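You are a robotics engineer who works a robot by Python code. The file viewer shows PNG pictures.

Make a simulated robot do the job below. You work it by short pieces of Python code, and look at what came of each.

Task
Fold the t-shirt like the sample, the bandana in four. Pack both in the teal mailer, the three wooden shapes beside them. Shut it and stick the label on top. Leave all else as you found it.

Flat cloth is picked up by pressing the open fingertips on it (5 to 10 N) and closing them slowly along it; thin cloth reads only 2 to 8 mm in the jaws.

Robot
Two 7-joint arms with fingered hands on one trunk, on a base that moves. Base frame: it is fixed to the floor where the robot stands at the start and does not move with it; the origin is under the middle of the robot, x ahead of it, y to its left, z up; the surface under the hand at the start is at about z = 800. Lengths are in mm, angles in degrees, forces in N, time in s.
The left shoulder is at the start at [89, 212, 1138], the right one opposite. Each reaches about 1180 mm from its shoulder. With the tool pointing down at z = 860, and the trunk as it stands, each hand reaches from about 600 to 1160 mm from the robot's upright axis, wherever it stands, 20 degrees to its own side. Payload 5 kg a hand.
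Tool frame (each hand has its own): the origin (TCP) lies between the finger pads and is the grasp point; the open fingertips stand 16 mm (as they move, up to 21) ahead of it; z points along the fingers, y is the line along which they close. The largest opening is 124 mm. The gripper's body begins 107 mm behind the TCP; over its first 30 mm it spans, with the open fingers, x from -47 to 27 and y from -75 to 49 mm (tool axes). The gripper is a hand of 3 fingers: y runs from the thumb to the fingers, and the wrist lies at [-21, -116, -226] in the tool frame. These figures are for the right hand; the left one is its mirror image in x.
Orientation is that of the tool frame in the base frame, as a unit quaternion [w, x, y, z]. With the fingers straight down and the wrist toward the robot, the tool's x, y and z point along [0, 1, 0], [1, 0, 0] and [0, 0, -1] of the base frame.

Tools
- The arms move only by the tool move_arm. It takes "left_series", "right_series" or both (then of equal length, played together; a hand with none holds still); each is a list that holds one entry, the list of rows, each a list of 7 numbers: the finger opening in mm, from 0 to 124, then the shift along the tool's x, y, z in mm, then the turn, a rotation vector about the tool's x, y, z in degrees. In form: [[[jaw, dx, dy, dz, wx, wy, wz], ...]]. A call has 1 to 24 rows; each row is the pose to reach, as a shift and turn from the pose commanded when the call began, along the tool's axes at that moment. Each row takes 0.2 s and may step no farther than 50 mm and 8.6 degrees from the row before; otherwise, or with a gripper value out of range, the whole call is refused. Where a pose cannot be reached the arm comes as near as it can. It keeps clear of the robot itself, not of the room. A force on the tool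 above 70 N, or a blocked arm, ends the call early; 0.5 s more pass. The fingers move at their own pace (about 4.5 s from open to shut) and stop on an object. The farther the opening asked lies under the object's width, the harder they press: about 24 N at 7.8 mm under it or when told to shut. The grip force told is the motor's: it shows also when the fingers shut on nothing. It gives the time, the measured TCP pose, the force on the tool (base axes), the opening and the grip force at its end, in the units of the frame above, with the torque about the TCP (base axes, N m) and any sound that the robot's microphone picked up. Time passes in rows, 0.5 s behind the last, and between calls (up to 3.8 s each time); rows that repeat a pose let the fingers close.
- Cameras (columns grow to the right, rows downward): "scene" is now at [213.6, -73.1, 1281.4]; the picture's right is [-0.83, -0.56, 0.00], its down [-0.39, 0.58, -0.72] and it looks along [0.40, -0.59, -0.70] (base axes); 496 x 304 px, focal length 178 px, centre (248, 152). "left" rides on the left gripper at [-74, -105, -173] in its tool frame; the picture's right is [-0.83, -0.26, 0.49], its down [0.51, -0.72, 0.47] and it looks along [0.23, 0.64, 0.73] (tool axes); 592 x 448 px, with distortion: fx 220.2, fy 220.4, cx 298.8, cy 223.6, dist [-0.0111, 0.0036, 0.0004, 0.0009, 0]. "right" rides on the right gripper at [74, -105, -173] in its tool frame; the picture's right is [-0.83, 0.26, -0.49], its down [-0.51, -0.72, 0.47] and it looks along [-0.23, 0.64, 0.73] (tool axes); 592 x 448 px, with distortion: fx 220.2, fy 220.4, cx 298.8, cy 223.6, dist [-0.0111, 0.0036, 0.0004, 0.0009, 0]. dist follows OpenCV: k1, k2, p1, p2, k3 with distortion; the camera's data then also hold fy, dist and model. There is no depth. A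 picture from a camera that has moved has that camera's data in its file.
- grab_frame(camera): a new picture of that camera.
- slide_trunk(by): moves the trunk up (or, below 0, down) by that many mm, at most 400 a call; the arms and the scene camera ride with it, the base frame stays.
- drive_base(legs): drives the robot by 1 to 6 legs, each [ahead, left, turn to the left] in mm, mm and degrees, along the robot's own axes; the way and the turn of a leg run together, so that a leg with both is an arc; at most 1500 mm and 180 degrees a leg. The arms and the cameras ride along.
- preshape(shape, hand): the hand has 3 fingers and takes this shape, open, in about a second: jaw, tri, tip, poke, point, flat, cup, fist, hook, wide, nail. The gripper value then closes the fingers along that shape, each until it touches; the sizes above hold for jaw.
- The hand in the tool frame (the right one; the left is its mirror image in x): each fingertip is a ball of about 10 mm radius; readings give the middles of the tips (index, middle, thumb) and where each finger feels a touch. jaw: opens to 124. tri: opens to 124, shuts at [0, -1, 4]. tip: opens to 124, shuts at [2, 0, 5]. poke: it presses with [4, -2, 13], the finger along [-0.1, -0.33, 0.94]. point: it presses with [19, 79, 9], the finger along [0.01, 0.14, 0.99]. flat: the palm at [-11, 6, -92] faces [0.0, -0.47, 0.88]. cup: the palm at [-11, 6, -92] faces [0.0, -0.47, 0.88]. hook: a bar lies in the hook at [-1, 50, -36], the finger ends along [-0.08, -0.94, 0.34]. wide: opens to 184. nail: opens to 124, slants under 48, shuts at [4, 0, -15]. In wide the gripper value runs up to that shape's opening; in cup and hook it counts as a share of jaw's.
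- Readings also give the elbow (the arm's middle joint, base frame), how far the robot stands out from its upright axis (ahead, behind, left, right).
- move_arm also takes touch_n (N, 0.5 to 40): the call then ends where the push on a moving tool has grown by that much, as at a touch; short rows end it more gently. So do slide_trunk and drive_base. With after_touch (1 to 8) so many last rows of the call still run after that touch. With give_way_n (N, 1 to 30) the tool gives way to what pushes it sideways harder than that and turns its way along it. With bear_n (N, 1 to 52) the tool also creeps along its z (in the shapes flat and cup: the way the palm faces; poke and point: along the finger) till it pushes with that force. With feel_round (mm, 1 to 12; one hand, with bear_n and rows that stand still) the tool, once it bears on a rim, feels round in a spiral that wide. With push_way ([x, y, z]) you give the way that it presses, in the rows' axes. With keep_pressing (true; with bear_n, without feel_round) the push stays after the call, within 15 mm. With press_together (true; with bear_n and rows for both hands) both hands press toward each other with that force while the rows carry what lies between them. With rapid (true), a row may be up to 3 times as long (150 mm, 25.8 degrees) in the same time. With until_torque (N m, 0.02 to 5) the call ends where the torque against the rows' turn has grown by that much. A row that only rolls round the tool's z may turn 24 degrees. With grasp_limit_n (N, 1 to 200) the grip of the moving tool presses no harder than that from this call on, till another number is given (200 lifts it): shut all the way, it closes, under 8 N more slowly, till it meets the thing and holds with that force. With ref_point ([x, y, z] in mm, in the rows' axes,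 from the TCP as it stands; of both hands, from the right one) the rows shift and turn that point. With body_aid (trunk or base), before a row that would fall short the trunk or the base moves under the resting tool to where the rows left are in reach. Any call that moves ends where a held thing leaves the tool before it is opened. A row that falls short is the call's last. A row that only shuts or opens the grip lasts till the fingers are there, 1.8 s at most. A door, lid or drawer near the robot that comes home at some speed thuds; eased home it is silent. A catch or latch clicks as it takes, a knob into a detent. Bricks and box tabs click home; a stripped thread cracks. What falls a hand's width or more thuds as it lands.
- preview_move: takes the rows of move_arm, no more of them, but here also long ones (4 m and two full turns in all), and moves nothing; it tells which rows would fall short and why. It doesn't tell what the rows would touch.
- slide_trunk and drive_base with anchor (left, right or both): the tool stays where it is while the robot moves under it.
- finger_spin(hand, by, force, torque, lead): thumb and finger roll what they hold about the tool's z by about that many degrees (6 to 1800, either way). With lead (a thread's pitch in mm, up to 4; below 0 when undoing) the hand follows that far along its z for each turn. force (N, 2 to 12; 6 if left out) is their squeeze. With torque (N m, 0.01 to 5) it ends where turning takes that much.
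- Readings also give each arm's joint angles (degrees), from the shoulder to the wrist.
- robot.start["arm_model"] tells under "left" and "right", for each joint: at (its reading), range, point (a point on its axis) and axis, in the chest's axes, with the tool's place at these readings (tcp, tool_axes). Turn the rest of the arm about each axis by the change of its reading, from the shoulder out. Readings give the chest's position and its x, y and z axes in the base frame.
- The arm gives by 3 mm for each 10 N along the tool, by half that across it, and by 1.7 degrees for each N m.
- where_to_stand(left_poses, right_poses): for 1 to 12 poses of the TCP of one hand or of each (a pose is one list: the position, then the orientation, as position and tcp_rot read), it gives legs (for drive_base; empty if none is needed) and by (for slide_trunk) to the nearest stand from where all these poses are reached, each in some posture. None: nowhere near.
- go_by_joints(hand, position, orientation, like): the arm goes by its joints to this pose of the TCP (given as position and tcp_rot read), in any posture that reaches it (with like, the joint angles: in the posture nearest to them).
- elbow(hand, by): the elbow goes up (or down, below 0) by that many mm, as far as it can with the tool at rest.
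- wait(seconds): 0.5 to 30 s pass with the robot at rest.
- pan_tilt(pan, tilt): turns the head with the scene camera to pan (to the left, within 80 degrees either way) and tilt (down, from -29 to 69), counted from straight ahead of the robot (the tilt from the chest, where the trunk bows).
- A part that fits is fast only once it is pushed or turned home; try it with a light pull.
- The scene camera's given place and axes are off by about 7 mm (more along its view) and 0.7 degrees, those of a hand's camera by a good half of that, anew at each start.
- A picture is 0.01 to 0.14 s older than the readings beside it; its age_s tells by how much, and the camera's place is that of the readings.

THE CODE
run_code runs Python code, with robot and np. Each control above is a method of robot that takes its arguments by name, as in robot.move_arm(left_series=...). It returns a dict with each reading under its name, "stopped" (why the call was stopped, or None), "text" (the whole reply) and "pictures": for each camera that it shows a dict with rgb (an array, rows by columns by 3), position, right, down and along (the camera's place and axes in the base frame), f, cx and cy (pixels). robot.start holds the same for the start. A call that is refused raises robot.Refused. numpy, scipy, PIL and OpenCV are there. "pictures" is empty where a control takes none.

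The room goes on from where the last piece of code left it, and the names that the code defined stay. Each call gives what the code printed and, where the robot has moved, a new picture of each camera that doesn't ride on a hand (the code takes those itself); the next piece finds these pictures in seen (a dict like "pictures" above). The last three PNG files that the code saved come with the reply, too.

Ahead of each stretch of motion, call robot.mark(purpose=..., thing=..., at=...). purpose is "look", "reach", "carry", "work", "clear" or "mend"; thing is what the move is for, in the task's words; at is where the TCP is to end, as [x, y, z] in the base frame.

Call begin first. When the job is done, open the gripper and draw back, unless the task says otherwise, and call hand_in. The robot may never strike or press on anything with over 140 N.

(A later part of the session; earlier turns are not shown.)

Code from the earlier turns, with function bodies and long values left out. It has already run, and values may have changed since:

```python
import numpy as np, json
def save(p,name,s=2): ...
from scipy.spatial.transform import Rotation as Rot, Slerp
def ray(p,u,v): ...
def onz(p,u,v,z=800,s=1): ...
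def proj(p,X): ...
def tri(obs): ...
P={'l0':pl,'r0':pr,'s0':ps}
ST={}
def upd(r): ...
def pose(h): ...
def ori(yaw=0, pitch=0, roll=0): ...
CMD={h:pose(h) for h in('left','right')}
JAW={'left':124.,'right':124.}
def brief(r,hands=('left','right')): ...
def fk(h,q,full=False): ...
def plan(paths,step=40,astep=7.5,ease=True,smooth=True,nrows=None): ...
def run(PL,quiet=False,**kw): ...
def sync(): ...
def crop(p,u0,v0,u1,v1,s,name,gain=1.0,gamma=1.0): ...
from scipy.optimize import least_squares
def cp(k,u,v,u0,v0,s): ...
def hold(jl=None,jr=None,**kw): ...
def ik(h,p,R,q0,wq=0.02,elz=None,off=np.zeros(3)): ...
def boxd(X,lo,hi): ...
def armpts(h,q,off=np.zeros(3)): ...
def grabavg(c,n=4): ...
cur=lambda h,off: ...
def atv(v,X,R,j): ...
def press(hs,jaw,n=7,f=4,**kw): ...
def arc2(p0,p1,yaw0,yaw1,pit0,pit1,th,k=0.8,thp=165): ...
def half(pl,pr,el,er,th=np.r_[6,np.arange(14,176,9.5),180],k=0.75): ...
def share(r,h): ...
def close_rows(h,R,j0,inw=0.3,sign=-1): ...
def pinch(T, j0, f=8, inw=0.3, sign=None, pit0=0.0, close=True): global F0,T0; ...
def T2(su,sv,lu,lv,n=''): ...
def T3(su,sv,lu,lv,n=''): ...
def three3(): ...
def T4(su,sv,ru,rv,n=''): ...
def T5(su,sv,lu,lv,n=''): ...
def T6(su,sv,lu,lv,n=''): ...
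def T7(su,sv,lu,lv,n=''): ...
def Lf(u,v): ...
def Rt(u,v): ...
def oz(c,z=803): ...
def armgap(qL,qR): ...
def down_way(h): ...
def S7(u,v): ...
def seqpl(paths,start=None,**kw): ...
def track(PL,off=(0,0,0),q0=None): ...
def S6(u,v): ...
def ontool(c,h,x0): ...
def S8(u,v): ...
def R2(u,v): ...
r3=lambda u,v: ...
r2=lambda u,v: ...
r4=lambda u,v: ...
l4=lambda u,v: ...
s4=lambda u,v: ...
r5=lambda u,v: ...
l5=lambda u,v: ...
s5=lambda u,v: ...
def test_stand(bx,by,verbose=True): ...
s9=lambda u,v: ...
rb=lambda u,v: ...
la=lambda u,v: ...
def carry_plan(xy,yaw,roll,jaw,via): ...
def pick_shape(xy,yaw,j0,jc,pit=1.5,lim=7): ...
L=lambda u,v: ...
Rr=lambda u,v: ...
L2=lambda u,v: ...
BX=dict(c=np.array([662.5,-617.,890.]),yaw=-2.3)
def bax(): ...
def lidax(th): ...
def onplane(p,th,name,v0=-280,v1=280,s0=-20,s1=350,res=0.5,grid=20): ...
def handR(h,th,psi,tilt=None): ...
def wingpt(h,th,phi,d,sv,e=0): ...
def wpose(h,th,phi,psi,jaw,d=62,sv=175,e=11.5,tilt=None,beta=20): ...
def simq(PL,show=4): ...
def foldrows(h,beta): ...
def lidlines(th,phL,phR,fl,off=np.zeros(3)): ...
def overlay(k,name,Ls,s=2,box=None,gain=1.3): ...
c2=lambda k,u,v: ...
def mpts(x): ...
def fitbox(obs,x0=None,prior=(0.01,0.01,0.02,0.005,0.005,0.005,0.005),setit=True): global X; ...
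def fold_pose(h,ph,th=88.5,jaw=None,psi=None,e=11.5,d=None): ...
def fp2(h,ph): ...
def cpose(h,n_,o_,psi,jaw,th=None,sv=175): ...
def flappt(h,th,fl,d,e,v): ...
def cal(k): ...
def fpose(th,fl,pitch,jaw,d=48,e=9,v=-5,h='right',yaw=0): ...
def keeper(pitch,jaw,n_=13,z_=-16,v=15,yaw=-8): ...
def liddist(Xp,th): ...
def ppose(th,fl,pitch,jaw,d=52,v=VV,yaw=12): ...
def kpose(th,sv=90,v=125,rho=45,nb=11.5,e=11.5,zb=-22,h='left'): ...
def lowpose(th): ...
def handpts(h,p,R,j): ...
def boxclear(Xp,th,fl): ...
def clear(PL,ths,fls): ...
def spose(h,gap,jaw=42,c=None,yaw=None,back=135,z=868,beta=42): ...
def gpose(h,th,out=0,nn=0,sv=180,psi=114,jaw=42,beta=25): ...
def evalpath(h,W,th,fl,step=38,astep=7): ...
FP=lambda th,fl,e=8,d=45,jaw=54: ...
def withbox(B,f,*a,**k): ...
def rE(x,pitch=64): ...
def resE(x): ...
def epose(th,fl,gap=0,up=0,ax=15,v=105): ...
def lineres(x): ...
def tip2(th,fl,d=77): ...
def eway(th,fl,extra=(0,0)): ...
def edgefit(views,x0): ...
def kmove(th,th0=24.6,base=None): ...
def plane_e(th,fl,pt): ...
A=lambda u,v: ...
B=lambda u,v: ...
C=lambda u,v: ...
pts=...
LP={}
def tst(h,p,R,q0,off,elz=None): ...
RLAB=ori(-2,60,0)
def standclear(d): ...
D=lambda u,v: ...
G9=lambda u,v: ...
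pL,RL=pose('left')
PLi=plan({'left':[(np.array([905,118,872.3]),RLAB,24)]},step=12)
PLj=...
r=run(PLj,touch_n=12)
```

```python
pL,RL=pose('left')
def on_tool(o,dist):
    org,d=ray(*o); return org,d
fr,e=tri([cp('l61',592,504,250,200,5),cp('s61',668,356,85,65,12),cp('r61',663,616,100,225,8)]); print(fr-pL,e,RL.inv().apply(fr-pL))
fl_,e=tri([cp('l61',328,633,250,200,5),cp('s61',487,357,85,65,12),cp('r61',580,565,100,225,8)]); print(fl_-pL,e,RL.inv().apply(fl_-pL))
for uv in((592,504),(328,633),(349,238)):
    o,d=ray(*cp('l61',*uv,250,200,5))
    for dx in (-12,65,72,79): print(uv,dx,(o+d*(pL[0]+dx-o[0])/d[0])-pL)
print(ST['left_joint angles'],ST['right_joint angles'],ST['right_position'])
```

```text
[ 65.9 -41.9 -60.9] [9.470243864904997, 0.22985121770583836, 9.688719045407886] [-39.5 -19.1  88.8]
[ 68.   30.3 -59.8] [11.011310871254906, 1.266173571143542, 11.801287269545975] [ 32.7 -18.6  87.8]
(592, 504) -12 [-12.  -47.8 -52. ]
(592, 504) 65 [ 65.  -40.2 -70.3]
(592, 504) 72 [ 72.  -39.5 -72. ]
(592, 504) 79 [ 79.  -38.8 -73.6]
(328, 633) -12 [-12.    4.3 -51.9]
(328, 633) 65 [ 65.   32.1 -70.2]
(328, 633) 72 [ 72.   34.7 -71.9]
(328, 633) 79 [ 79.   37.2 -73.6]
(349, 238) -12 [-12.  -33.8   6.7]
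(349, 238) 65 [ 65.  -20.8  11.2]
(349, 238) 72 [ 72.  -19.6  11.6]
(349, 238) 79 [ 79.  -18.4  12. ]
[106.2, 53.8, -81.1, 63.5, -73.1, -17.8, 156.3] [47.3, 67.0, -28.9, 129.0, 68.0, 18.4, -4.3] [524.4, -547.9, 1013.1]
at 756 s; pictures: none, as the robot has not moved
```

```python
RL0=ori(0,60,0)
DRV=np.array([-90.,-345,0])
PRE=np.array([520,-613,1005.])
WL=[(np.array([900,100,995.]),RLAB,0),(np.array([760,-60,1015.]),ori(-1,60,0),0),(PRE-DRV,RL0,0)]
RP=ori(80,0,0)
pr0,Rr0=CMD['right']; print(np.degrees((Rr0.inv()*RP).magnitude()))
RPRE=np.array([580,-800,1000.])
sR=Slerp([0,1],Rot.concatenate([Rr0,RP]))
WR=[(np.array([590,-520,1030.]),sR(0.5),25),(RPRE-DRV,sR(0.9),4)]
PLm=plan({'left':WL,'right':WR},step=42,astep=7); print(len(PLm['left']))
clear(PLm,0,90); Q=simq(PLm,3); g,qe=track(PLm); print(g)
# after the drive
q=dict(qe)
for name,pl,pr in (('touch',(525,-613,960),(585,-760,980)),('laid',(502,-613,918),(585,-690,960)),('tack',(502,-613,918),(585,-615,905)),('stroke',(380,-560,960),(490,-615,901))):
    q['left'],e1,_=ik('left',np.array(pl,float),RL0,q['left'],off=DRV); q['right'],e2,_=ik('right',np.array(pr,float),RP,q['right'],off=DRV)
    HL,rl=handpts('left',np.array(pl,float),RL0,0); HR,rr=handpts('right',np.array(pr,float),RP,0)
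    A_,ra=armpts('left',q['left'],DRV)
    print(name,q['left'],q['right'],round(e1,1),round(e2,1),'gap',round(armgap(q['left'],q['right'])),round((np.linalg.norm(HL[:,None]-HR[None],axis=2)-rl[:,None]-rr[None]).min()),'box',(boxclear(HL,-1.5,90)[:,1]-rl).round()[:6],round((boxclear(A_,0,90)-ra[:,None]).min()),round((boxd(A_,[335,-1240,0],[1140,460,800])-ra).min()))
```

```text
81.45692391976308
14
left box [460, 447, 423, 395, 364, 333, 302, 272, 242, 213, 183, 155, 128, 117] table 127 ikerr 0.0 margin 9 maxstep 12 q [113.5  53.6 -97.5 135.  -23.2 -83.5  97.6]
right box [31, 54, 80, 99, 104, 107, 110, 113, 113, 112, 108, 103, 97, 94] table 102 ikerr 0.0 margin 0 maxstep 24 q [ 164.8   26.7 -147.    91.4    2.    35.5  101.1]
left max step [ 3.4  4.4  4.3  8.9 12.   6.3 10.3]
    0 [106.2  53.8 -81.1  63.5 -73.1 -17.8 156.3] [ 257.9  183.7 1049.6]
    3 [113.6  64.1 -90.8  86.1 -42.9 -26.6 129.7] [ 196.5  233.3 1095. ]
    6 [116.7  67.5 -95.  105.4 -29.  -40.9 114.5] [ 173.8  246.6 1108.3]
    9 [116.6  66.1 -96.4 120.4 -24.  -56.7 106.3] [ 183.6  241.4 1105.8]
    12 [114.9  59.2 -97.1 131.4 -22.7 -74.4 100.3] [ 230.8  211.4 1091.3]
    14 [113.5  53.6 -97.5 135.  -23.2 -83.5  97.6] [ 266.   182.7 1078.1]
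right max step [23.6  6.8 23.   5.2 12.9  4.4 16.7]
    0 [ 47.3  67.  -28.9 129.   68.   18.4  -4.3] [   39.2 -1038.7   947.7]
    3 [ 76.9  74.6 -52.5 126.7  52.8   8.8  20. ] [   82.6 -1058.7  1039.9]
    6 [ 141.8   70.9 -115.6  121.    21.1    9.5   62.7] [  143.2 -1046.6  1181. ]
    9 [ 165.9   52.8 -141.7  111.9   14.3   18.    79.9] [ 206.4 -972.7 1323.2]
    12 [ 167.2   34.4 -147.    99.1    7.    29.    94.3] [ 275.2 -858.9 1395.5]
    14 [ 164.8   26.7 -147.    91.4    2.    35.5  101.1] [ 308.3 -802.3 1402.3]
170.70513059363935
touch [110.   52.7 -99.8 132.2 -28.5 -83.2 100.4] [ 162.6   18.5 -147.    85.9   -1.3   40.   106.8] 0.0 0.0 gap 140 114 box [51. 67. 67. 45. 50. 67.] 71 122
laid [ 106.2   52.5 -102.6  132.6  -34.3  -85.5  102.2] [ 160.1   12.6 -145.1   84.2    0.1   36.5  109.4] 0.0 0.0 gap 130 75 box [10. 26. 26.  4.  9. 27.] 38 94
tack [ 106.2   52.5 -102.6  132.6  -34.3  -85.5  102.2] [ 154.6    5.7 -143.6   80.7    1.1   31.6  110.9] 0.0 0.0 gap 99 49 box [10. 26. 26.  4.  9. 27.] 38 94
stroke [ 81.6  64.2 -82.9 144.  -47.4 -80.5  95.9] [ 160.9    8.2 -143.6   98.1    1.8   20.6  112.1] 38.6 0.0 gap 109 78 box [ 65.  75.  75.  76. 105. 139.] 102 138
at 756 s; pictures: none, as the robot has not moved
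```

```python
for yaw,pitch in((20,3),(35,3),(50,3),(50,15),(46,30),(30,30)):
    RPx=ori(yaw,pitch,0); sR=Slerp([0,1],Rot.concatenate([Rr0,RPx]))
    WRx=[(np.array([580,-520,1025.]),sR(0.5),25),(np.array([590,-800,990.])-DRV,sR(1.0),4)]
    PLx=plan({'left':WL,'right':WRx},step=42,astep=7); g,q=track(PLx); print(yaw,pitch,len(PLx['left']),'gap',round(g),q['right'],fk('right',q['right'],True)[2][3])
    for name,pl,pr in (('laid',(502,-613,918),(590,-700,960)),('tack',(502,-613,918),(588,-615,905))):
        q['left'],e1,_=ik('left',np.array(pl,float),RL0,q['left'],off=DRV); q['right'],e2,_=ik('right',np.array(pr,float),RPx,q['right'],off=DRV)
    HL,rl=handpts('left',np.array(pl,float),RL0,0); HR,rr=handpts('right',np.array(pr,float),RPx,0)
    print('    ',q['right'],round(e2,1),'gap',round(armgap(q['left'],q['right'])),round((np.linalg.norm(HL[:,None]-HR[None],axis=2)-rl[:,None]-rr[None]).min()))
```

```text
20 3 14 gap 132 [ 158.5   34.1 -127.7  105.    78.9  -40.7   58.6] [ 311.2 -849.4 1355.1]
     [ 148.5   14.4 -123.9   97.1   68.2  -43.5   78.2] 0.0 gap 44 24
35 3 14 gap 163 [ 154.5   37.5 -123.3  102.2   90.9  -36.6   32. ] [ 311.8 -872.4 1324.8]
     [ 145.9   17.9 -121.4   95.6   74.7  -35.6   56.4] 0.0 gap 41 30
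50 3 14 gap 181 [101.7  34.9 -49.4  97.8  72.3 -78.6   2.1] [ 347.5 -856.4 1006.6]
     [ 99.7  19.  -58.2  92.3  58.4 -73.4  11.7] 0.0 gap 53 37
50 15 14 gap 186 [ 95.5  38.9 -45.7 103.3  71.3 -66.5   1.3] [ 314.9 -885.2  976.5]
     [ 93.5  22.4 -54.8  98.6  53.1 -63.   12.1] 0.0 gap 43 31
46 30 14 gap 185 [ 157.4   43.7 -136.4  110.   164.     6.9  -54.1] [ 276.5 -917.5 1317.9]
     [ 149.5   20.4 -136.4  105.3  164.    24.8  -43.5] 0.0 gap 35 23
30 30 14 gap 146 [ 163.9   36.3 -147.   115.2  164.    25.5  -40.5] [ 282.6 -872.5 1371.5]
     [ 155.4   11.5 -147.   108.1  164.    39.2  -25.6] 10.0 gap 20 -1
at 756 s; pictures: none, as the robot has not moved
```

```python
RP=ori(50,2,0); sR=Slerp([0,1],Rot.concatenate([Rr0,RP]))
WR=[(np.array([585,-520,1025.]),sR(0.5),25),(np.array([590,-800,990.])-DRV,RP,10)]
PLm=plan({'left':WL,'right':WR},step=42,astep=7); clear(PLm,0,90); print(track(PLm)[0])
robot.mark(purpose='carry',thing='label',at=[502.,-613.,918.])
r=run(PLm)
print(standclear(DRV[:2]))
P['s62']=grabavg('scene'); P['l62']=grabavg('left'); save(cal('s62'),'a.png',3); save(cal('l62'),'b.png')
```

```text
left box [460, 447, 423, 395, 364, 333, 302, 272, 242, 213, 183, 155, 128, 117] table 127 ikerr 0.0 margin 9 maxstep 12 q [113.5  53.6 -97.5 135.  -23.2 -83.5  97.6]
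right box [33, 58, 85, 92, 95, 99, 107, 108, 107, 98, 95, 83, 65, 60] table 100 ikerr 0.0 margin 14 maxstep 12 q [102.4  34.8 -50.1  97.3  72.6 -79.3   2.2]
181.0888346353154
t 759.7 stopped: None
  left [610.6, -267.4, 1005.4] F [0.2, -0.3, -0.4] open 0.0 grip 11.9 J [112.5, 53.7, -96.3, 134.8, -23.0, -83.2, 97.2] elb [264.1, 183.0, 1074.9]
  right [680.1, -456.3, 990.6] F [0.1, 0.3, -0.1] open 10.4 grip 0.0 J [100.8, 34.1, -47.9, 97.4, 71.6, -80.3, 1.7] elb [349.0, -850.1, 1002.1]
  > left_touch: [[-7.9, -1.5, 3.8], [14.8, -1.5, 5.1], [-0.7, -1.1, 3.4]]
  > left joints allow a turn about the tool's z of: [100.0, -130.0]
  > right joints allow a turn about the tool's z of: [190.0, -160.0]
  > stops so far: 1
{'left': array([ 86., 157., 421., 324.]), 'right': array([ 51., 117., 538., 284.])}
at 760 s; pictures: scene, a.png, b.png
```

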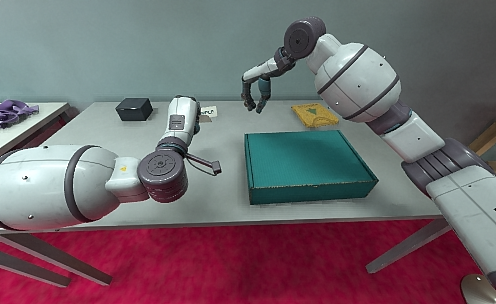

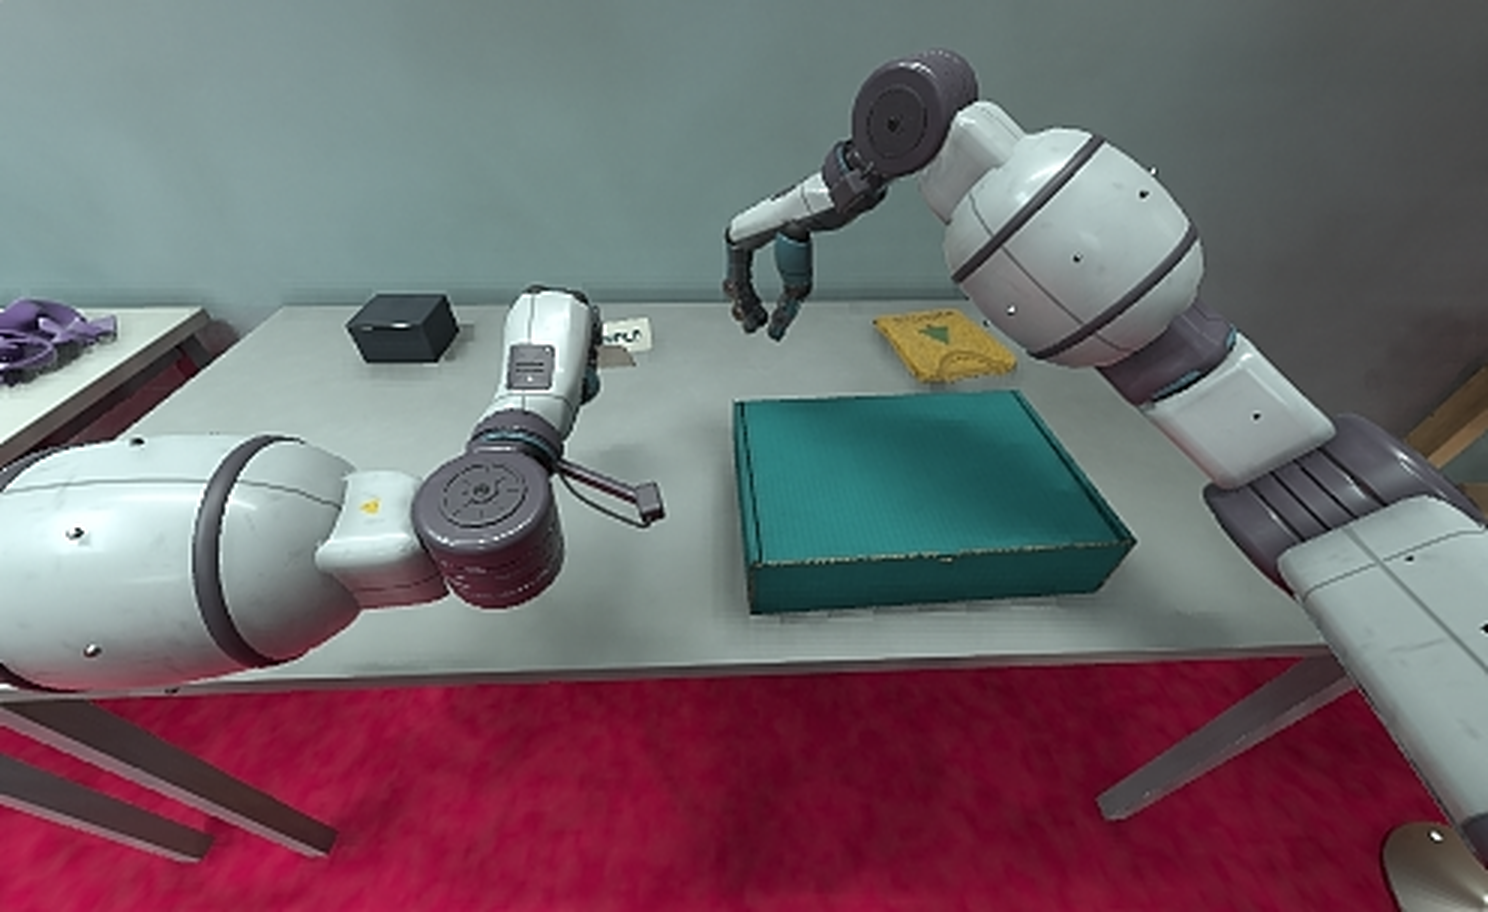

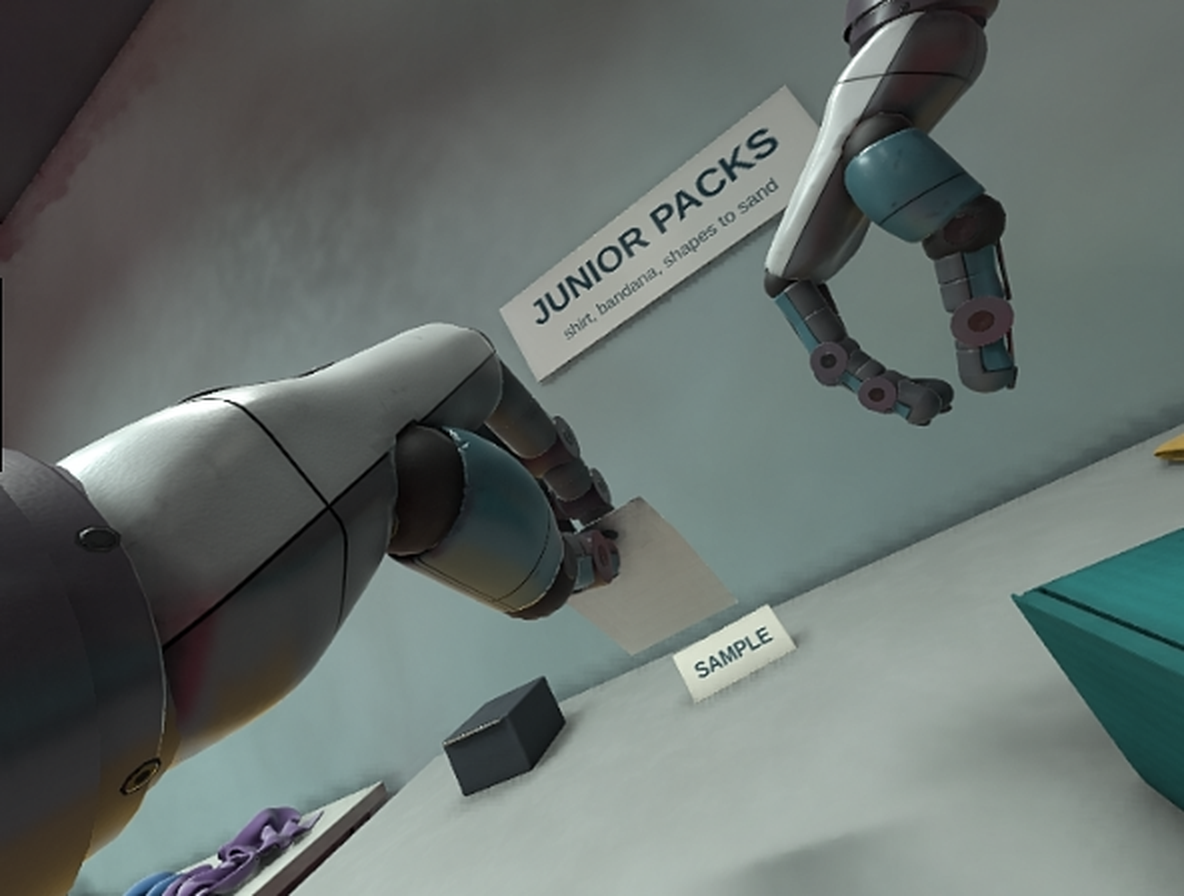

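```python
r=upd(robot.drive_base(legs=[[-90,-345,0]])); sync(); brief(r); print([ln for ln in r['text'].split('\n') if 'robot x' in ln])
P['s63']=grabavg('scene'); P['l63']=grabavg('left'); P['r63']=grabavg('right')
Ls=lidlines(-1.5,90,90,90)[:1]+lidlines(0,90,90,90)[4:]
overlay('s63','a.png',Ls,3); overlay('l63','b.png',Ls,2); overlay('r63','c.png',Ls,2)
```

```text
t 763.7 stopped: None
  left [522.8, -612.4, 1005.4] F [0.0, -0.4, -0.5] open 0.0 grip 12.3 J [112.4, 53.7, -96.3, 134.8, -23.1, -83.2, 97.2] elb [175.0, -162.9, 1075.0]
  right [593.0, -800.6, 990.6] F [0.0, -0.3, 0.2] open 10.4 grip 0.1 J [100.7, 34.0, -47.9, 97.4, 71.5, -80.3, 1.7] elb [263.1, -1195.9, 1002.1]
  > left_touch: [[-8.1, -1.4, 3.4], [14.2, -1.7, 5.1], [-1.0, -0.5, 3.7]]
  > stops so far: 1
['robot x, y, heading: [-217.0, -737.0, 0.2]']
at 764 s; pictures: scene, a.png, b.png, c.png
```

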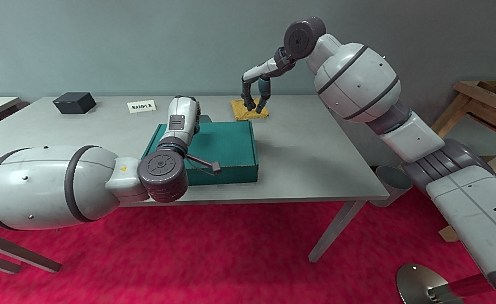

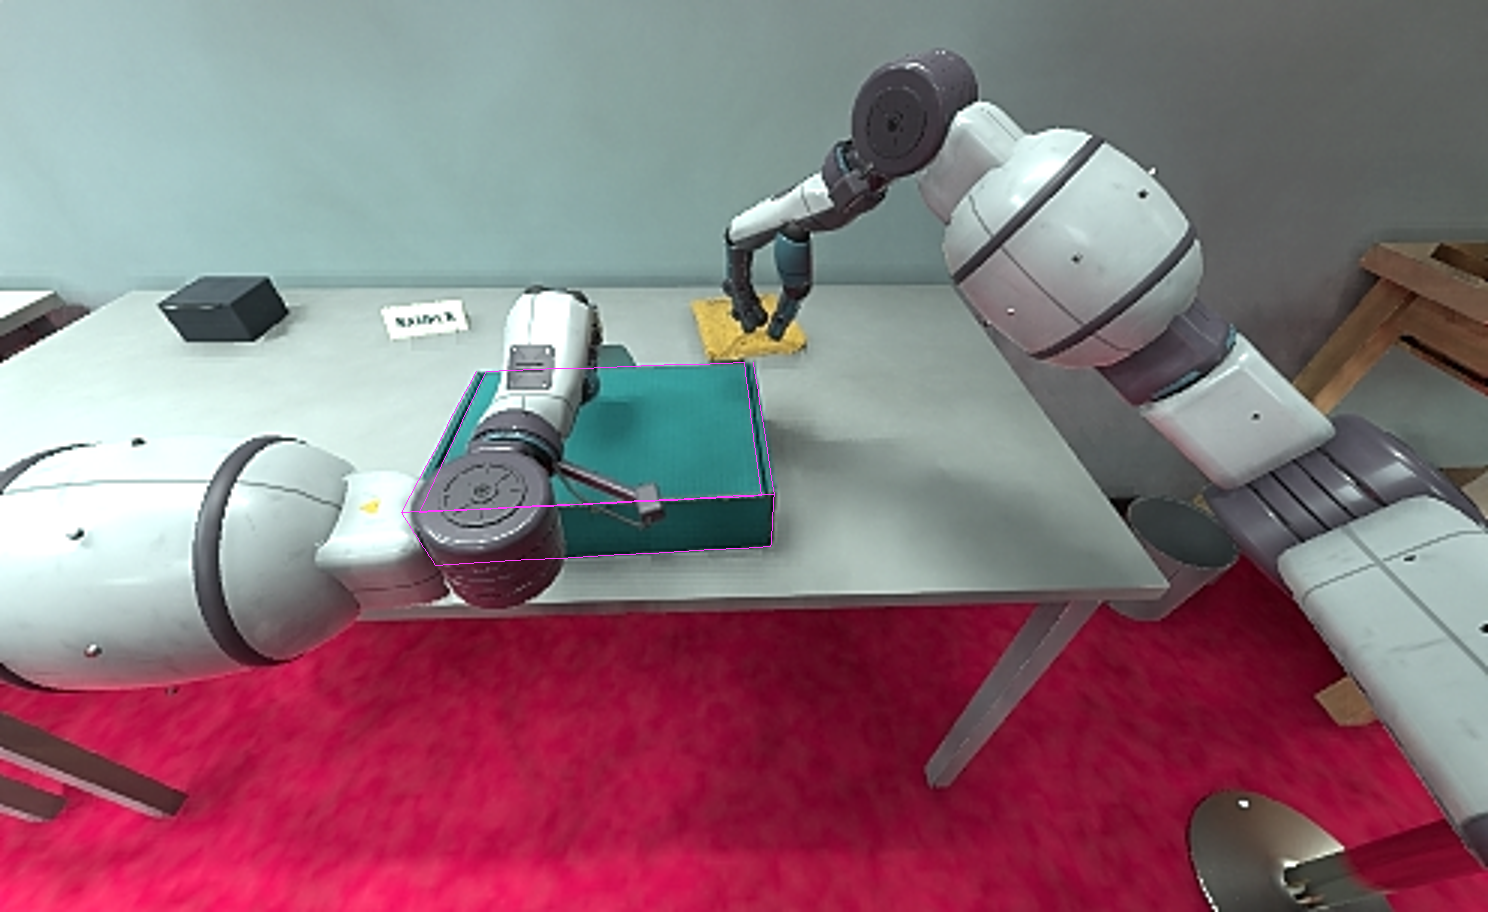

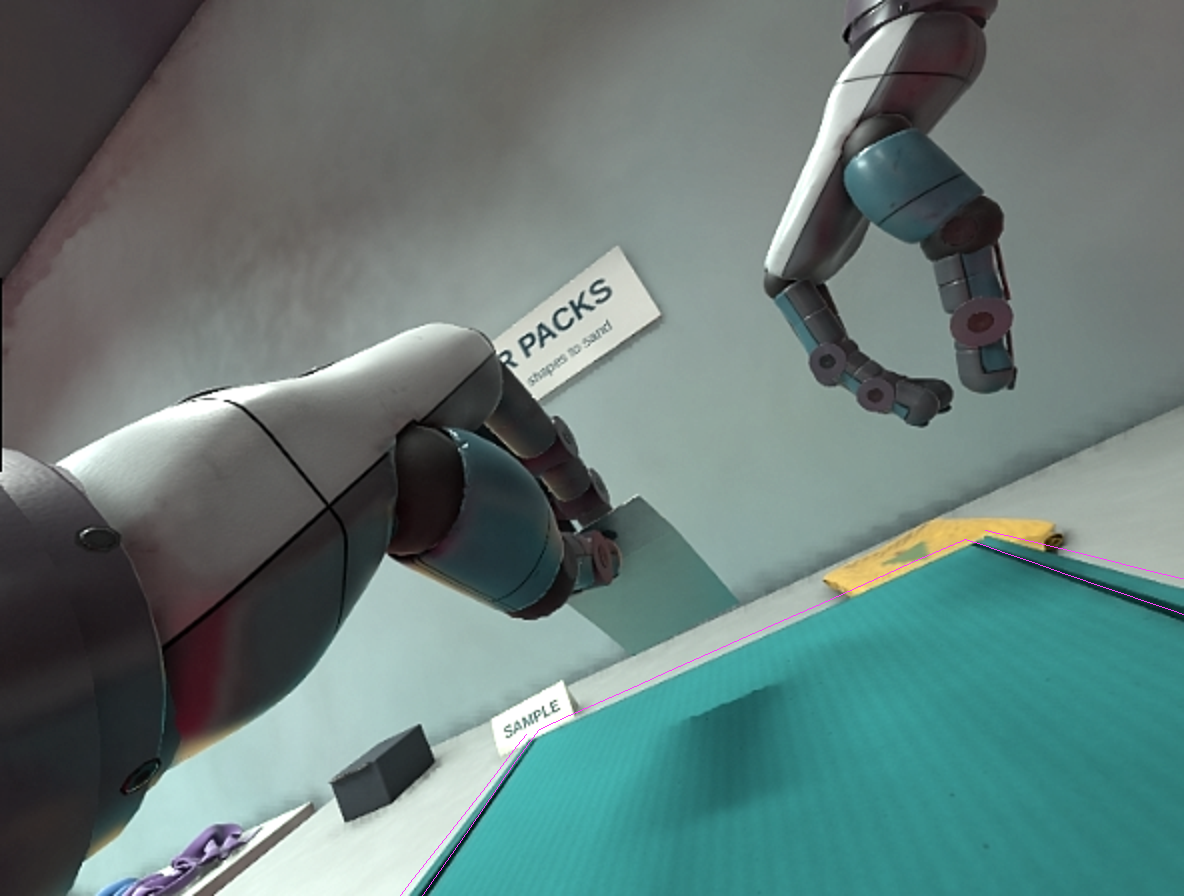

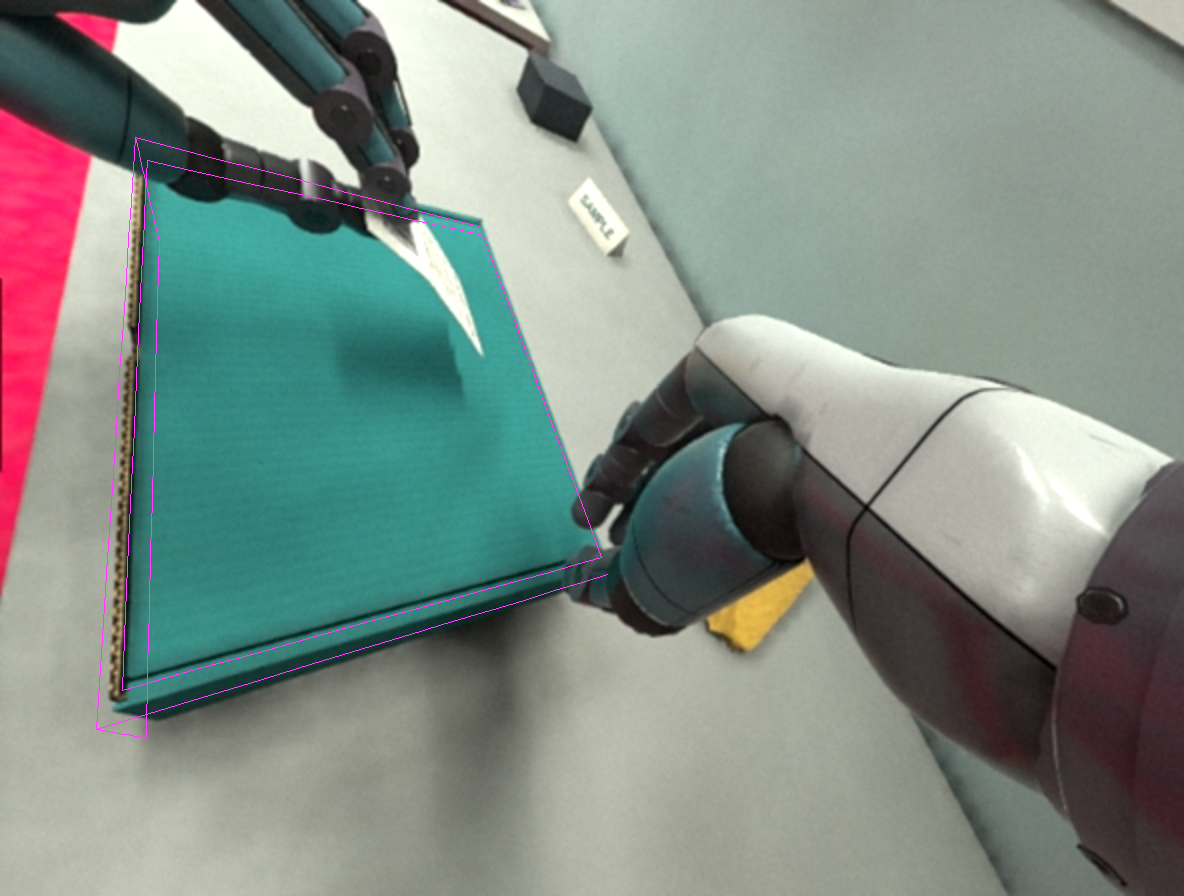

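```python
M=mpts([BX['c'][0],BX['c'][1],0,-1.5,90,90,90])
def fitoff(k,d,sc=2):
    p=cal(k)
    def res(x):
        R=Rot.from_euler('z',x[3],degrees=True); e=[]
        for Xp,(u,v) in d: e+=list(proj(p,BX['c']+R.apply(Xp-BX['c'])+x[:3])[0]-[(u+0.5)/sc-0.5,(v+0.5)/sc-0.5])
        return np.r_[e,x*[0.03,0.03,0.01,0.3]]
    s=least_squares(res,np.zeros(4)); return s.x,s.fun[:-4]
print('left',fitoff('l63',[(M['BR'],(989,536)),(M['BL'],(519,741))]))
print('right',fitoff('r63',[(M['FR'],(111,709)),(M['FRb'],(160,720)),(M['BL'],(481,220))]))
pL,RL=pose('left')
for a,b in (((738,603),(482,355)),((639,496),(366,221))):
    w,e=tri([c2('l63',*a),c2('r63',*b)]); print(w,w-pL,e)
crop(cal('l63'),220,230,560,448,4,'a.png',gain=1.2)
crop(cal('r63'),40,70,330,380,4,'b.png',gain=1.2)
```

```text
left (array([-9.6,  4.3,  0.9, -0.7]), array([-0., -0.,  0.,  0.]))
right (array([3.3, 7.4, 4.5, 0.4]), array([ 0.9, -0.6, -1.3,  0.9,  0.1, -0.1]))
[ 594.5 -646.7  934.8] [ 71.7 -34.3 -70.6] [3.932684687172479, 3.9326846871725625]
[ 512.6 -643.3 1015.3] [-10.2 -30.9   9.9] [4.515808333017422, 4.515808333017549]
at 764 s; pictures: a.png, b.png
```

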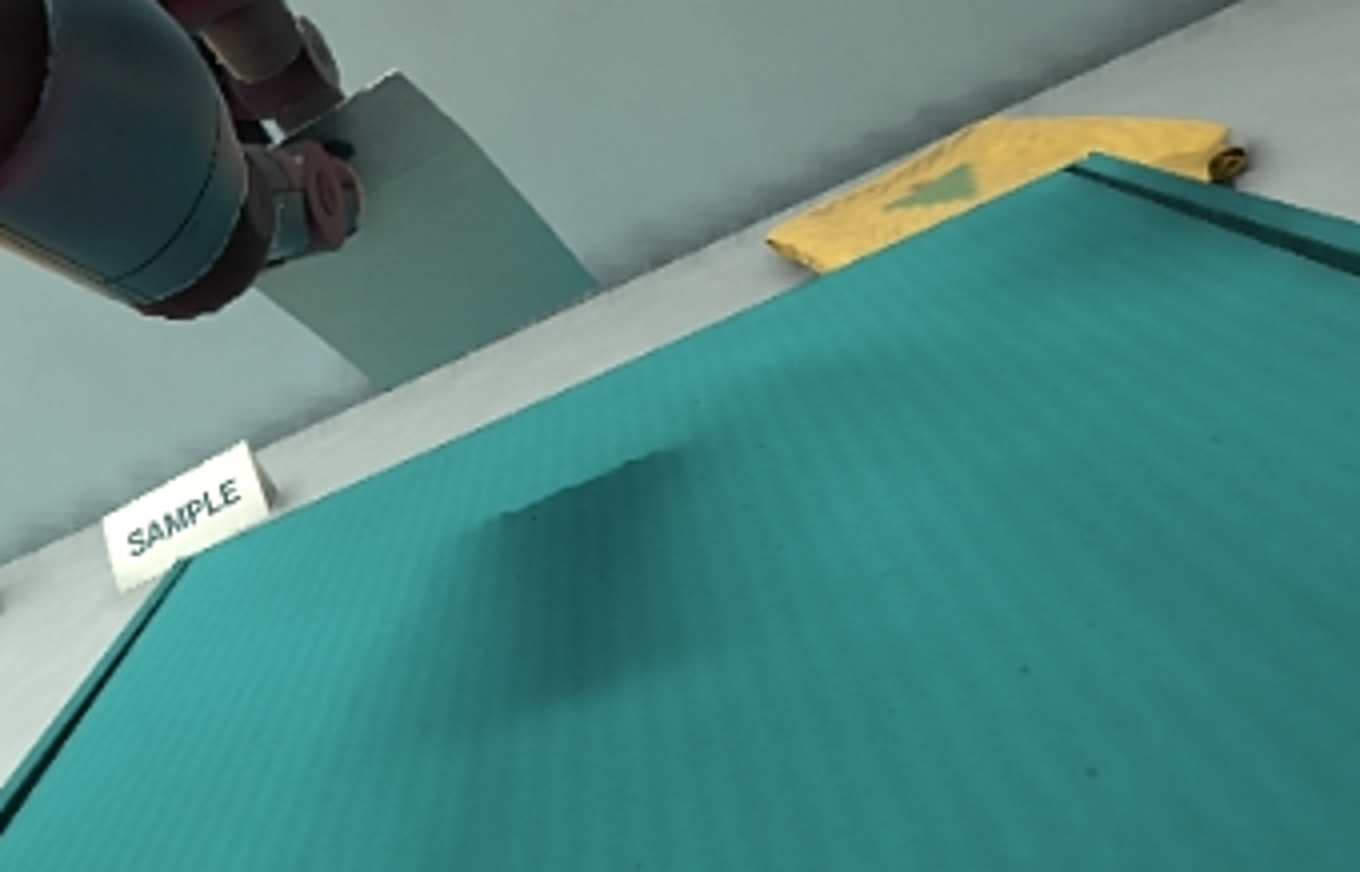

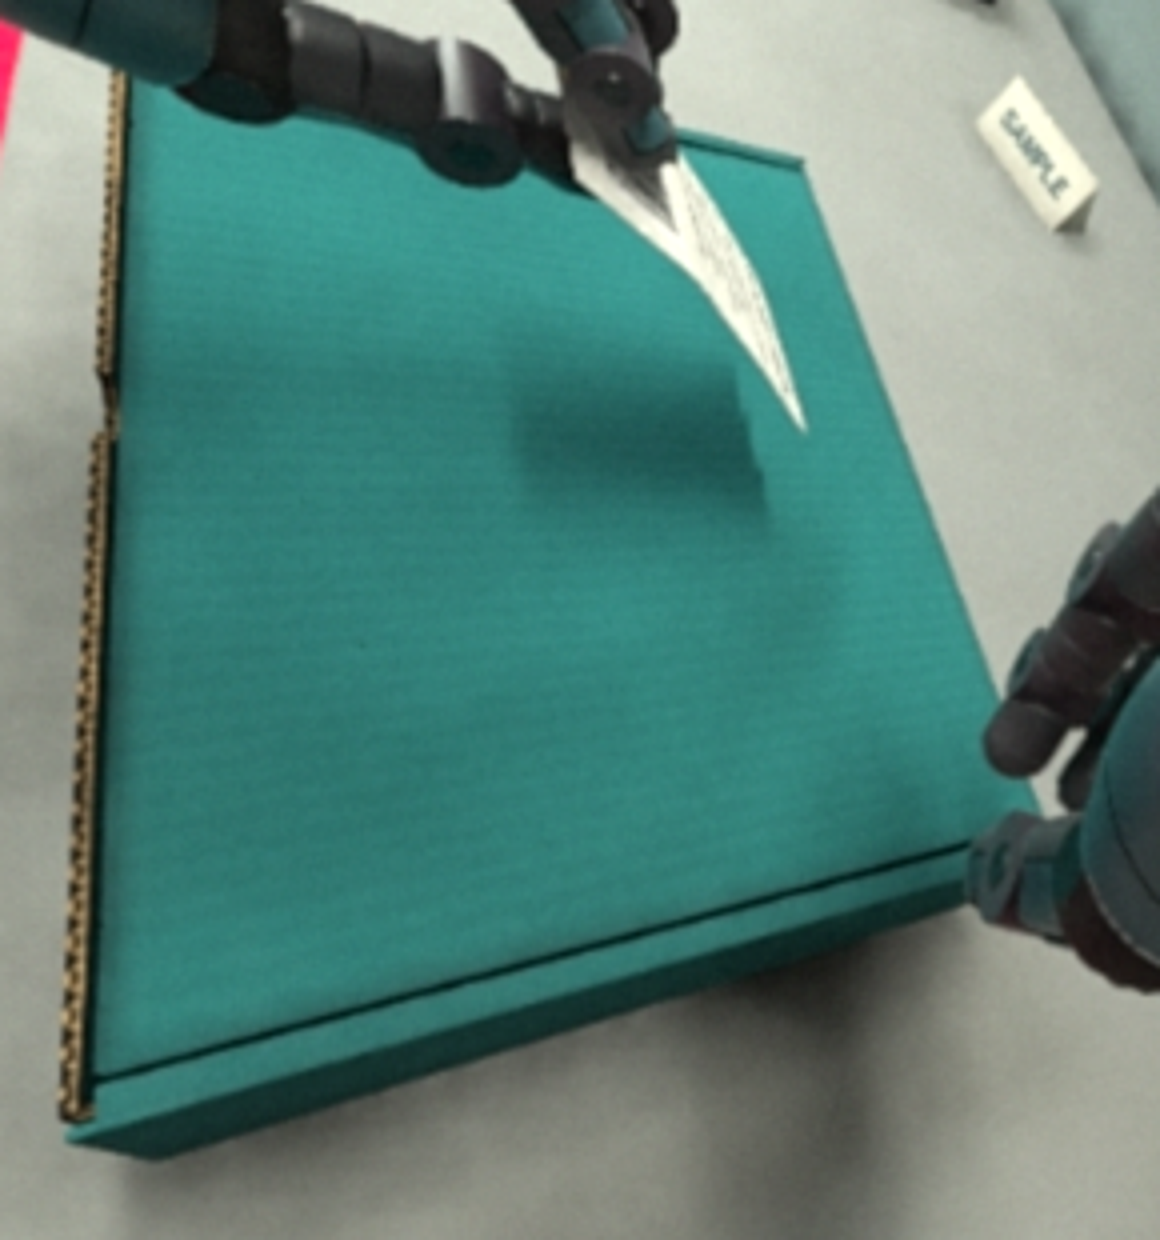

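```python
RLd=pose('left')[1]; print(np.degrees((RLd.inv()*RL0).magnitude()))
WL=[(np.array([521.5,-609.5,975.]),RL0,0),(np.array([520,-609,957.]),RL0,0),(np.array([509.5,-609,940.]),RL0,0),(np.array([502,-609,929.]),RL0,0),(np.array([496,-609,918.]),RL0,0)]
WR=[(np.array([586,-680,955.]),RP,10)]
PLn=plan({'left':WL,'right':WR},step=13,astep=5); print(len(PLn['left']),track(PLn)[0])
r=run(PLn)
P['s64']=grabavg('scene'); P['l64']=grabavg('left'); P['r64']=grabavg('right')
save(cal('s64'),'a.png',3); crop(cal('l64'),220,200,460,380,5,'b.png',gain=1.2); save(cal('r64'),'c.png')
```

```text
0.3886958315150312
11 132.5029473213568
t 767.0 stopped: None
  left [495.6, -609.1, 918.0] F [-0.1, -0.1, -0.4] open 0.0 grip 12.3 J [104.2, 53.5, -101.0, 133.7, -34.9, -85.3, 101.5] elb [163.0, -163.9, 1028.2]
  right [585.4, -679.8, 954.7] F [-0.2, 0.0, 0.5] open 10.4 grip 0.0 J [100.6, 23.7, -53.0, 95.8, 62.8, -79.2, 9.2] elb [296.9, -1116.0, 982.9]
  > left_touch: [[-7.6, -0.9, 4.3], [15.3, -1.2, 5.2], [-1.0, -1.0, 4.1]]
  > left joints allow a turn about the tool's z of: [110.0, -140.0]
  > right joints allow a turn about the tool's z of: [170.0, -170.0]
  > stops so far: 1
at 767 s; pictures: scene, a.png, b.png, c.png
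```

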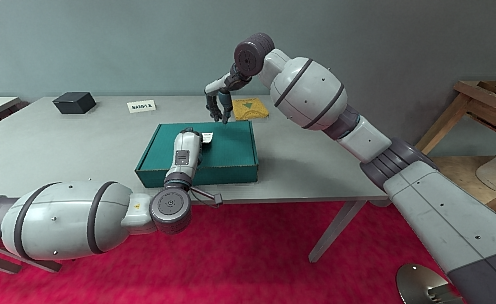

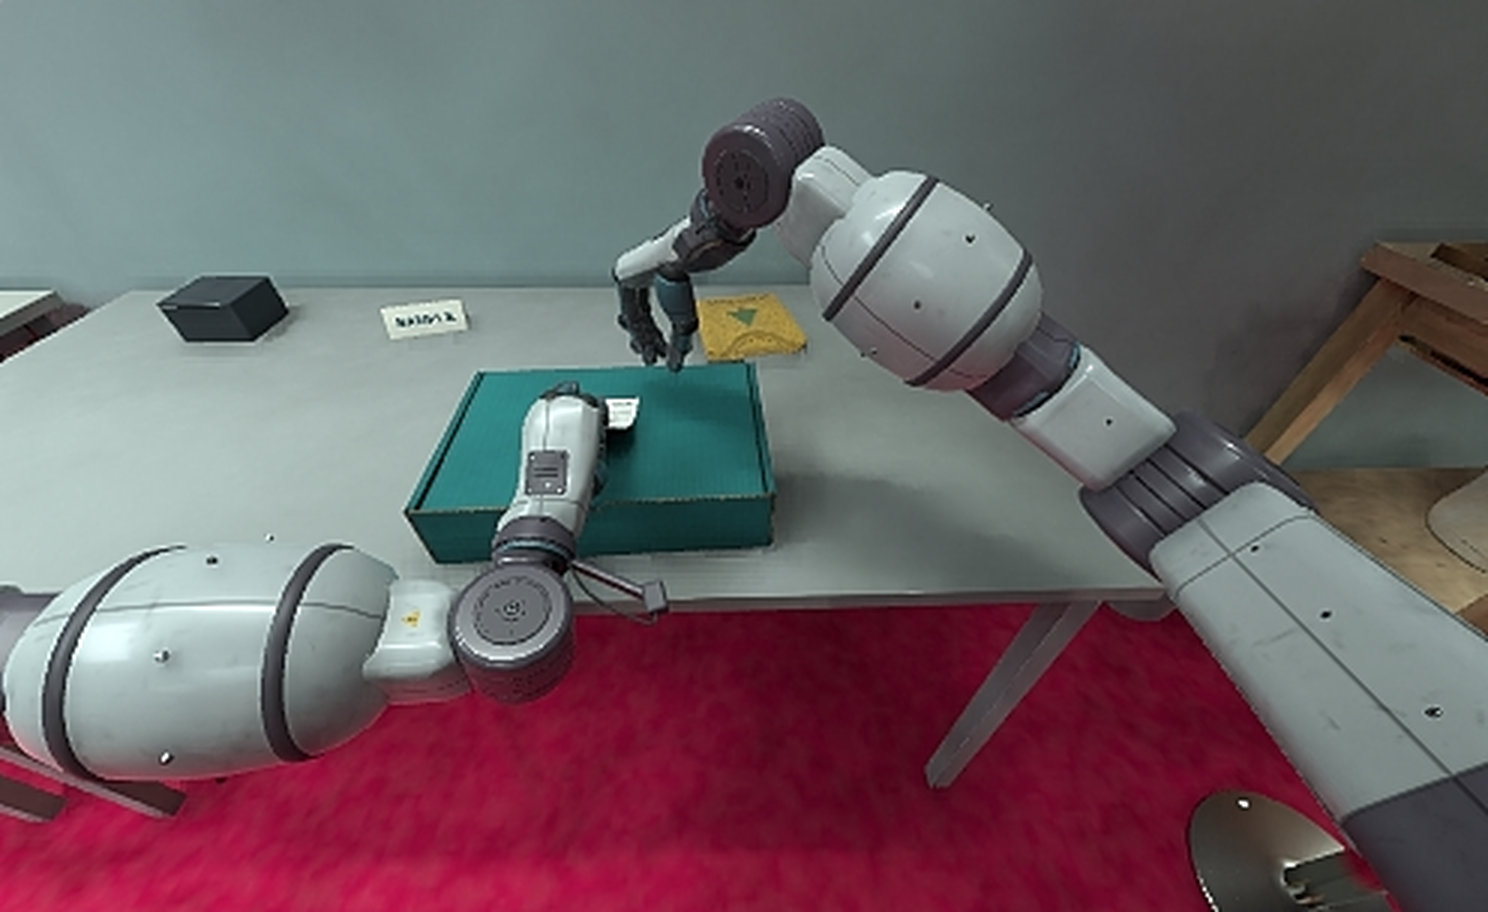

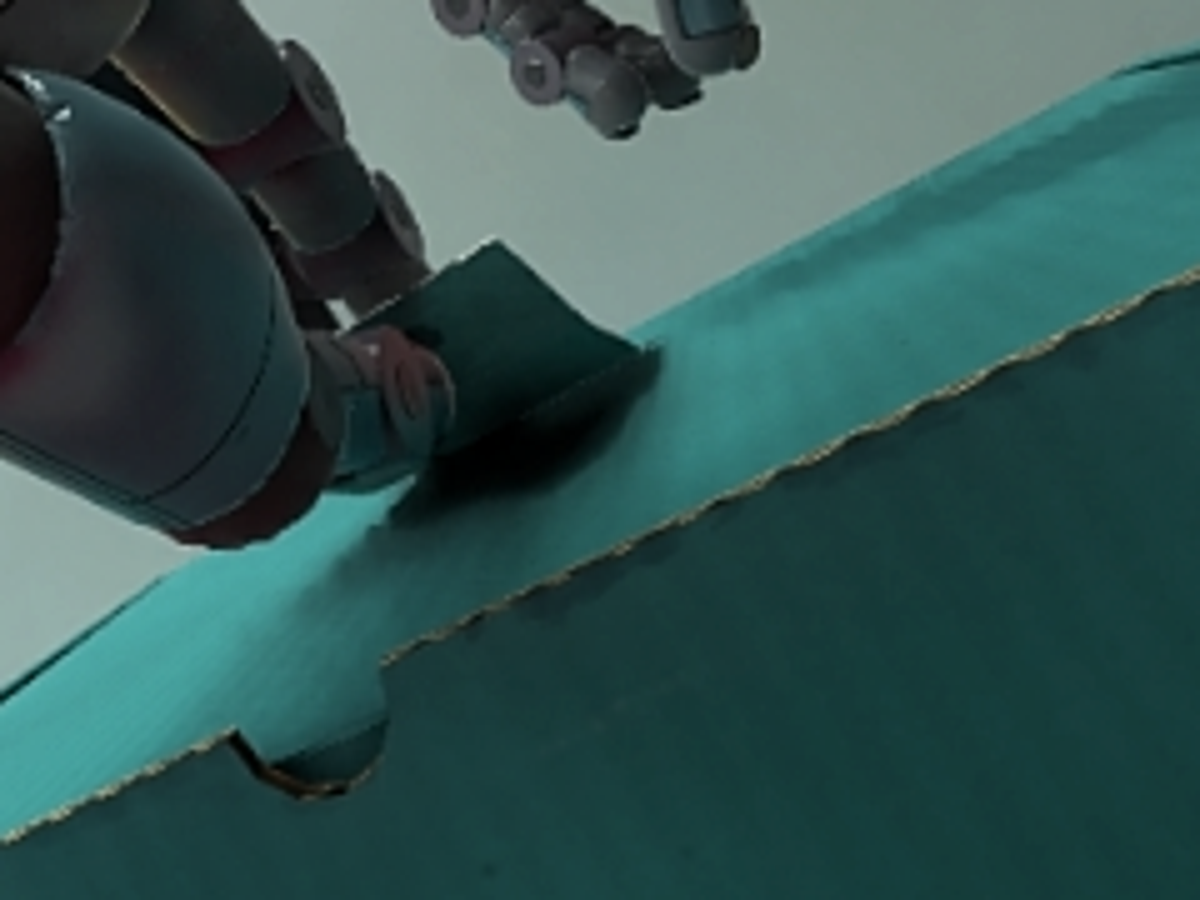

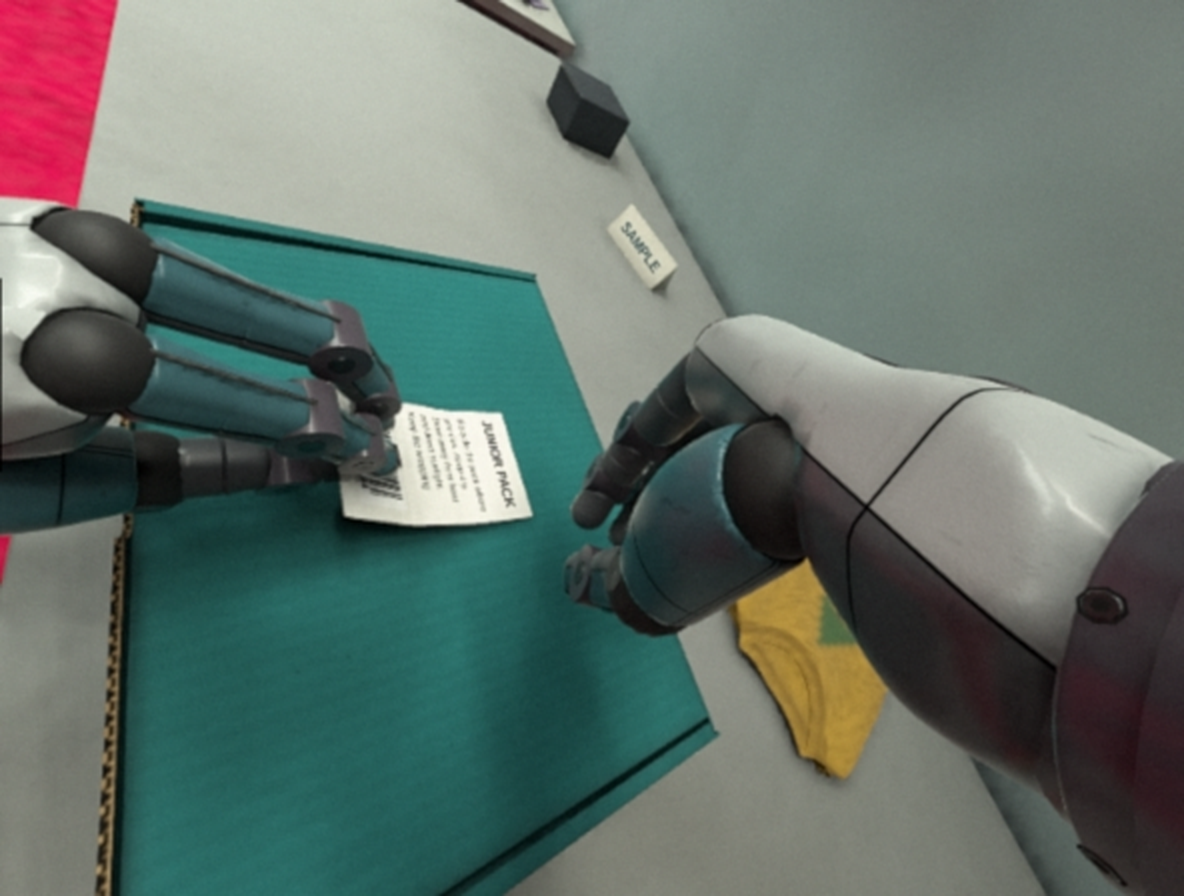

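```python
for z in (886,891):
    a,b=onz(cal('r64'),501,413,z,2),onz(cal('r64'),532,517,z,2); c_,d_=onz(cal('r64'),536,275,z+1,2),onz(cal('r64'),718,733,z+1,2)
    print(z,a,b,np.linalg.norm(a-b),np.degrees(np.arctan2(-(a-b)[0],(a-b)[1])),'| box',c_,d_,np.linalg.norm(c_-d_),np.degrees(np.arctan2(-(c_-d_)[0],(c_-d_)[1])))
pR,RR=pose('right')
for t in ST['right_fingertips']: print(RR.apply(t))
```

```text
886 [ 595.7 -562.2  886. ] [ 594.5 -640.5  886. ] 78.29161249484963 -0.8365655969178659 | box [ 673.6 -411.2  887. ] [ 671.8 -797.1  887. ] 385.9216045500378 -0.2566957779781586
891 [ 592.8 -565.4  891. ] [ 591.7 -642.1  891. ] 76.65505759822464 -0.8365655969178055 | box [ 669.1 -417.6  892. ] [ 667.4 -795.4  892. ] 377.82069324367535 -0.2566957779781444
[ 3.4 17.5 -4.8]
[20.3  2.  -3.4]
[-10.6 -11.9  -5.1]
at 767 s; pictures: none, as the robot has not moved
```

```python
robot.mark(purpose='work',thing='label (press its far part onto the lid)',at=[570.,-606.,905.])
PLo=plan({'right':[(np.array([576,-625,938.]),RP,10),(np.array([570,-606,916.]),RP,10)]},step=22)
r=run(PLo,quiet=True)
rows=[(np.array([570,-606,z]),RP,10) for z in (912,908.5,905.5,903,900.5,898)]
r=run({'right':rows},touch_n=6); brief(r,('left',))
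CMD['right']=(pose('right')[0],RP)
P['s65']=grabavg('scene'); P['l65']=grabavg('left'); P['r65']=grabavg('right')
crop(cal('l65'),220,200,460,380,5,'b.png',gain=1.5,gamma=0.8); save(cal('r65'),'c.png')
```

```text
t 770.5 stopped: stopped in row 6 (right hand): the force on the tool changed by as much as was asked; the commanded pose now lies on the row's line, as far along as the tool got
  right [568.8, -606.2, 904.5] F [0.1, 0.5, 1.0] open 10.4 grip 0.0 J [98.4, 18.1, -57.3, 94.8, 56.5, -76.5, 13.7] elb [302.0, -1069.8, 958.0]
  > left_touch: [[-7.4, -1.0, 3.6], [14.6, -1.1, 3.5], [-0.3, -1.0, 4.3]]
  > right_touch: [-, -, [4.4, -19.9, 16.8]]
  > right joints allow a turn about the tool's z of: [160.0, -170.0]
  > stops so far: 1
  > stopped in row 6 (right hand): the force on the tool changed by as much as was asked; the commanded pose now lies on the row's line, as far along as the tool got
t 770.5 stopped: stopped in row 6 (right hand): the force on the tool changed by as much as was asked; the commanded pose now lies on the row's line, as far along as the tool got
  left [495.1, -609.1, 917.9] F [0.2, -0.3, -0.6] open 0.0 grip 12.5 J [104.2, 53.5, -101.0, 133.7, -34.9, -85.3, 101.4] elb [163.0, -163.9, 1028.2]
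  > left_touch: [[-7.4, -1.0, 3.6], [14.6, -1.1, 3.5], [-0.3, -1.0, 4.3]]
  > right_touch: [-, -, [4.4, -19.9, 16.8]]
  > right joints allow a turn about the tool's z of: [160.0, -170.0]
  > stops so far: 1
  > stopped in row 6 (right hand): the force on the tool changed by as much as was asked; the commanded pose now lies on the row's line, as far along as the tool got
at 770 s; pictures: scene, b.png, c.png
```

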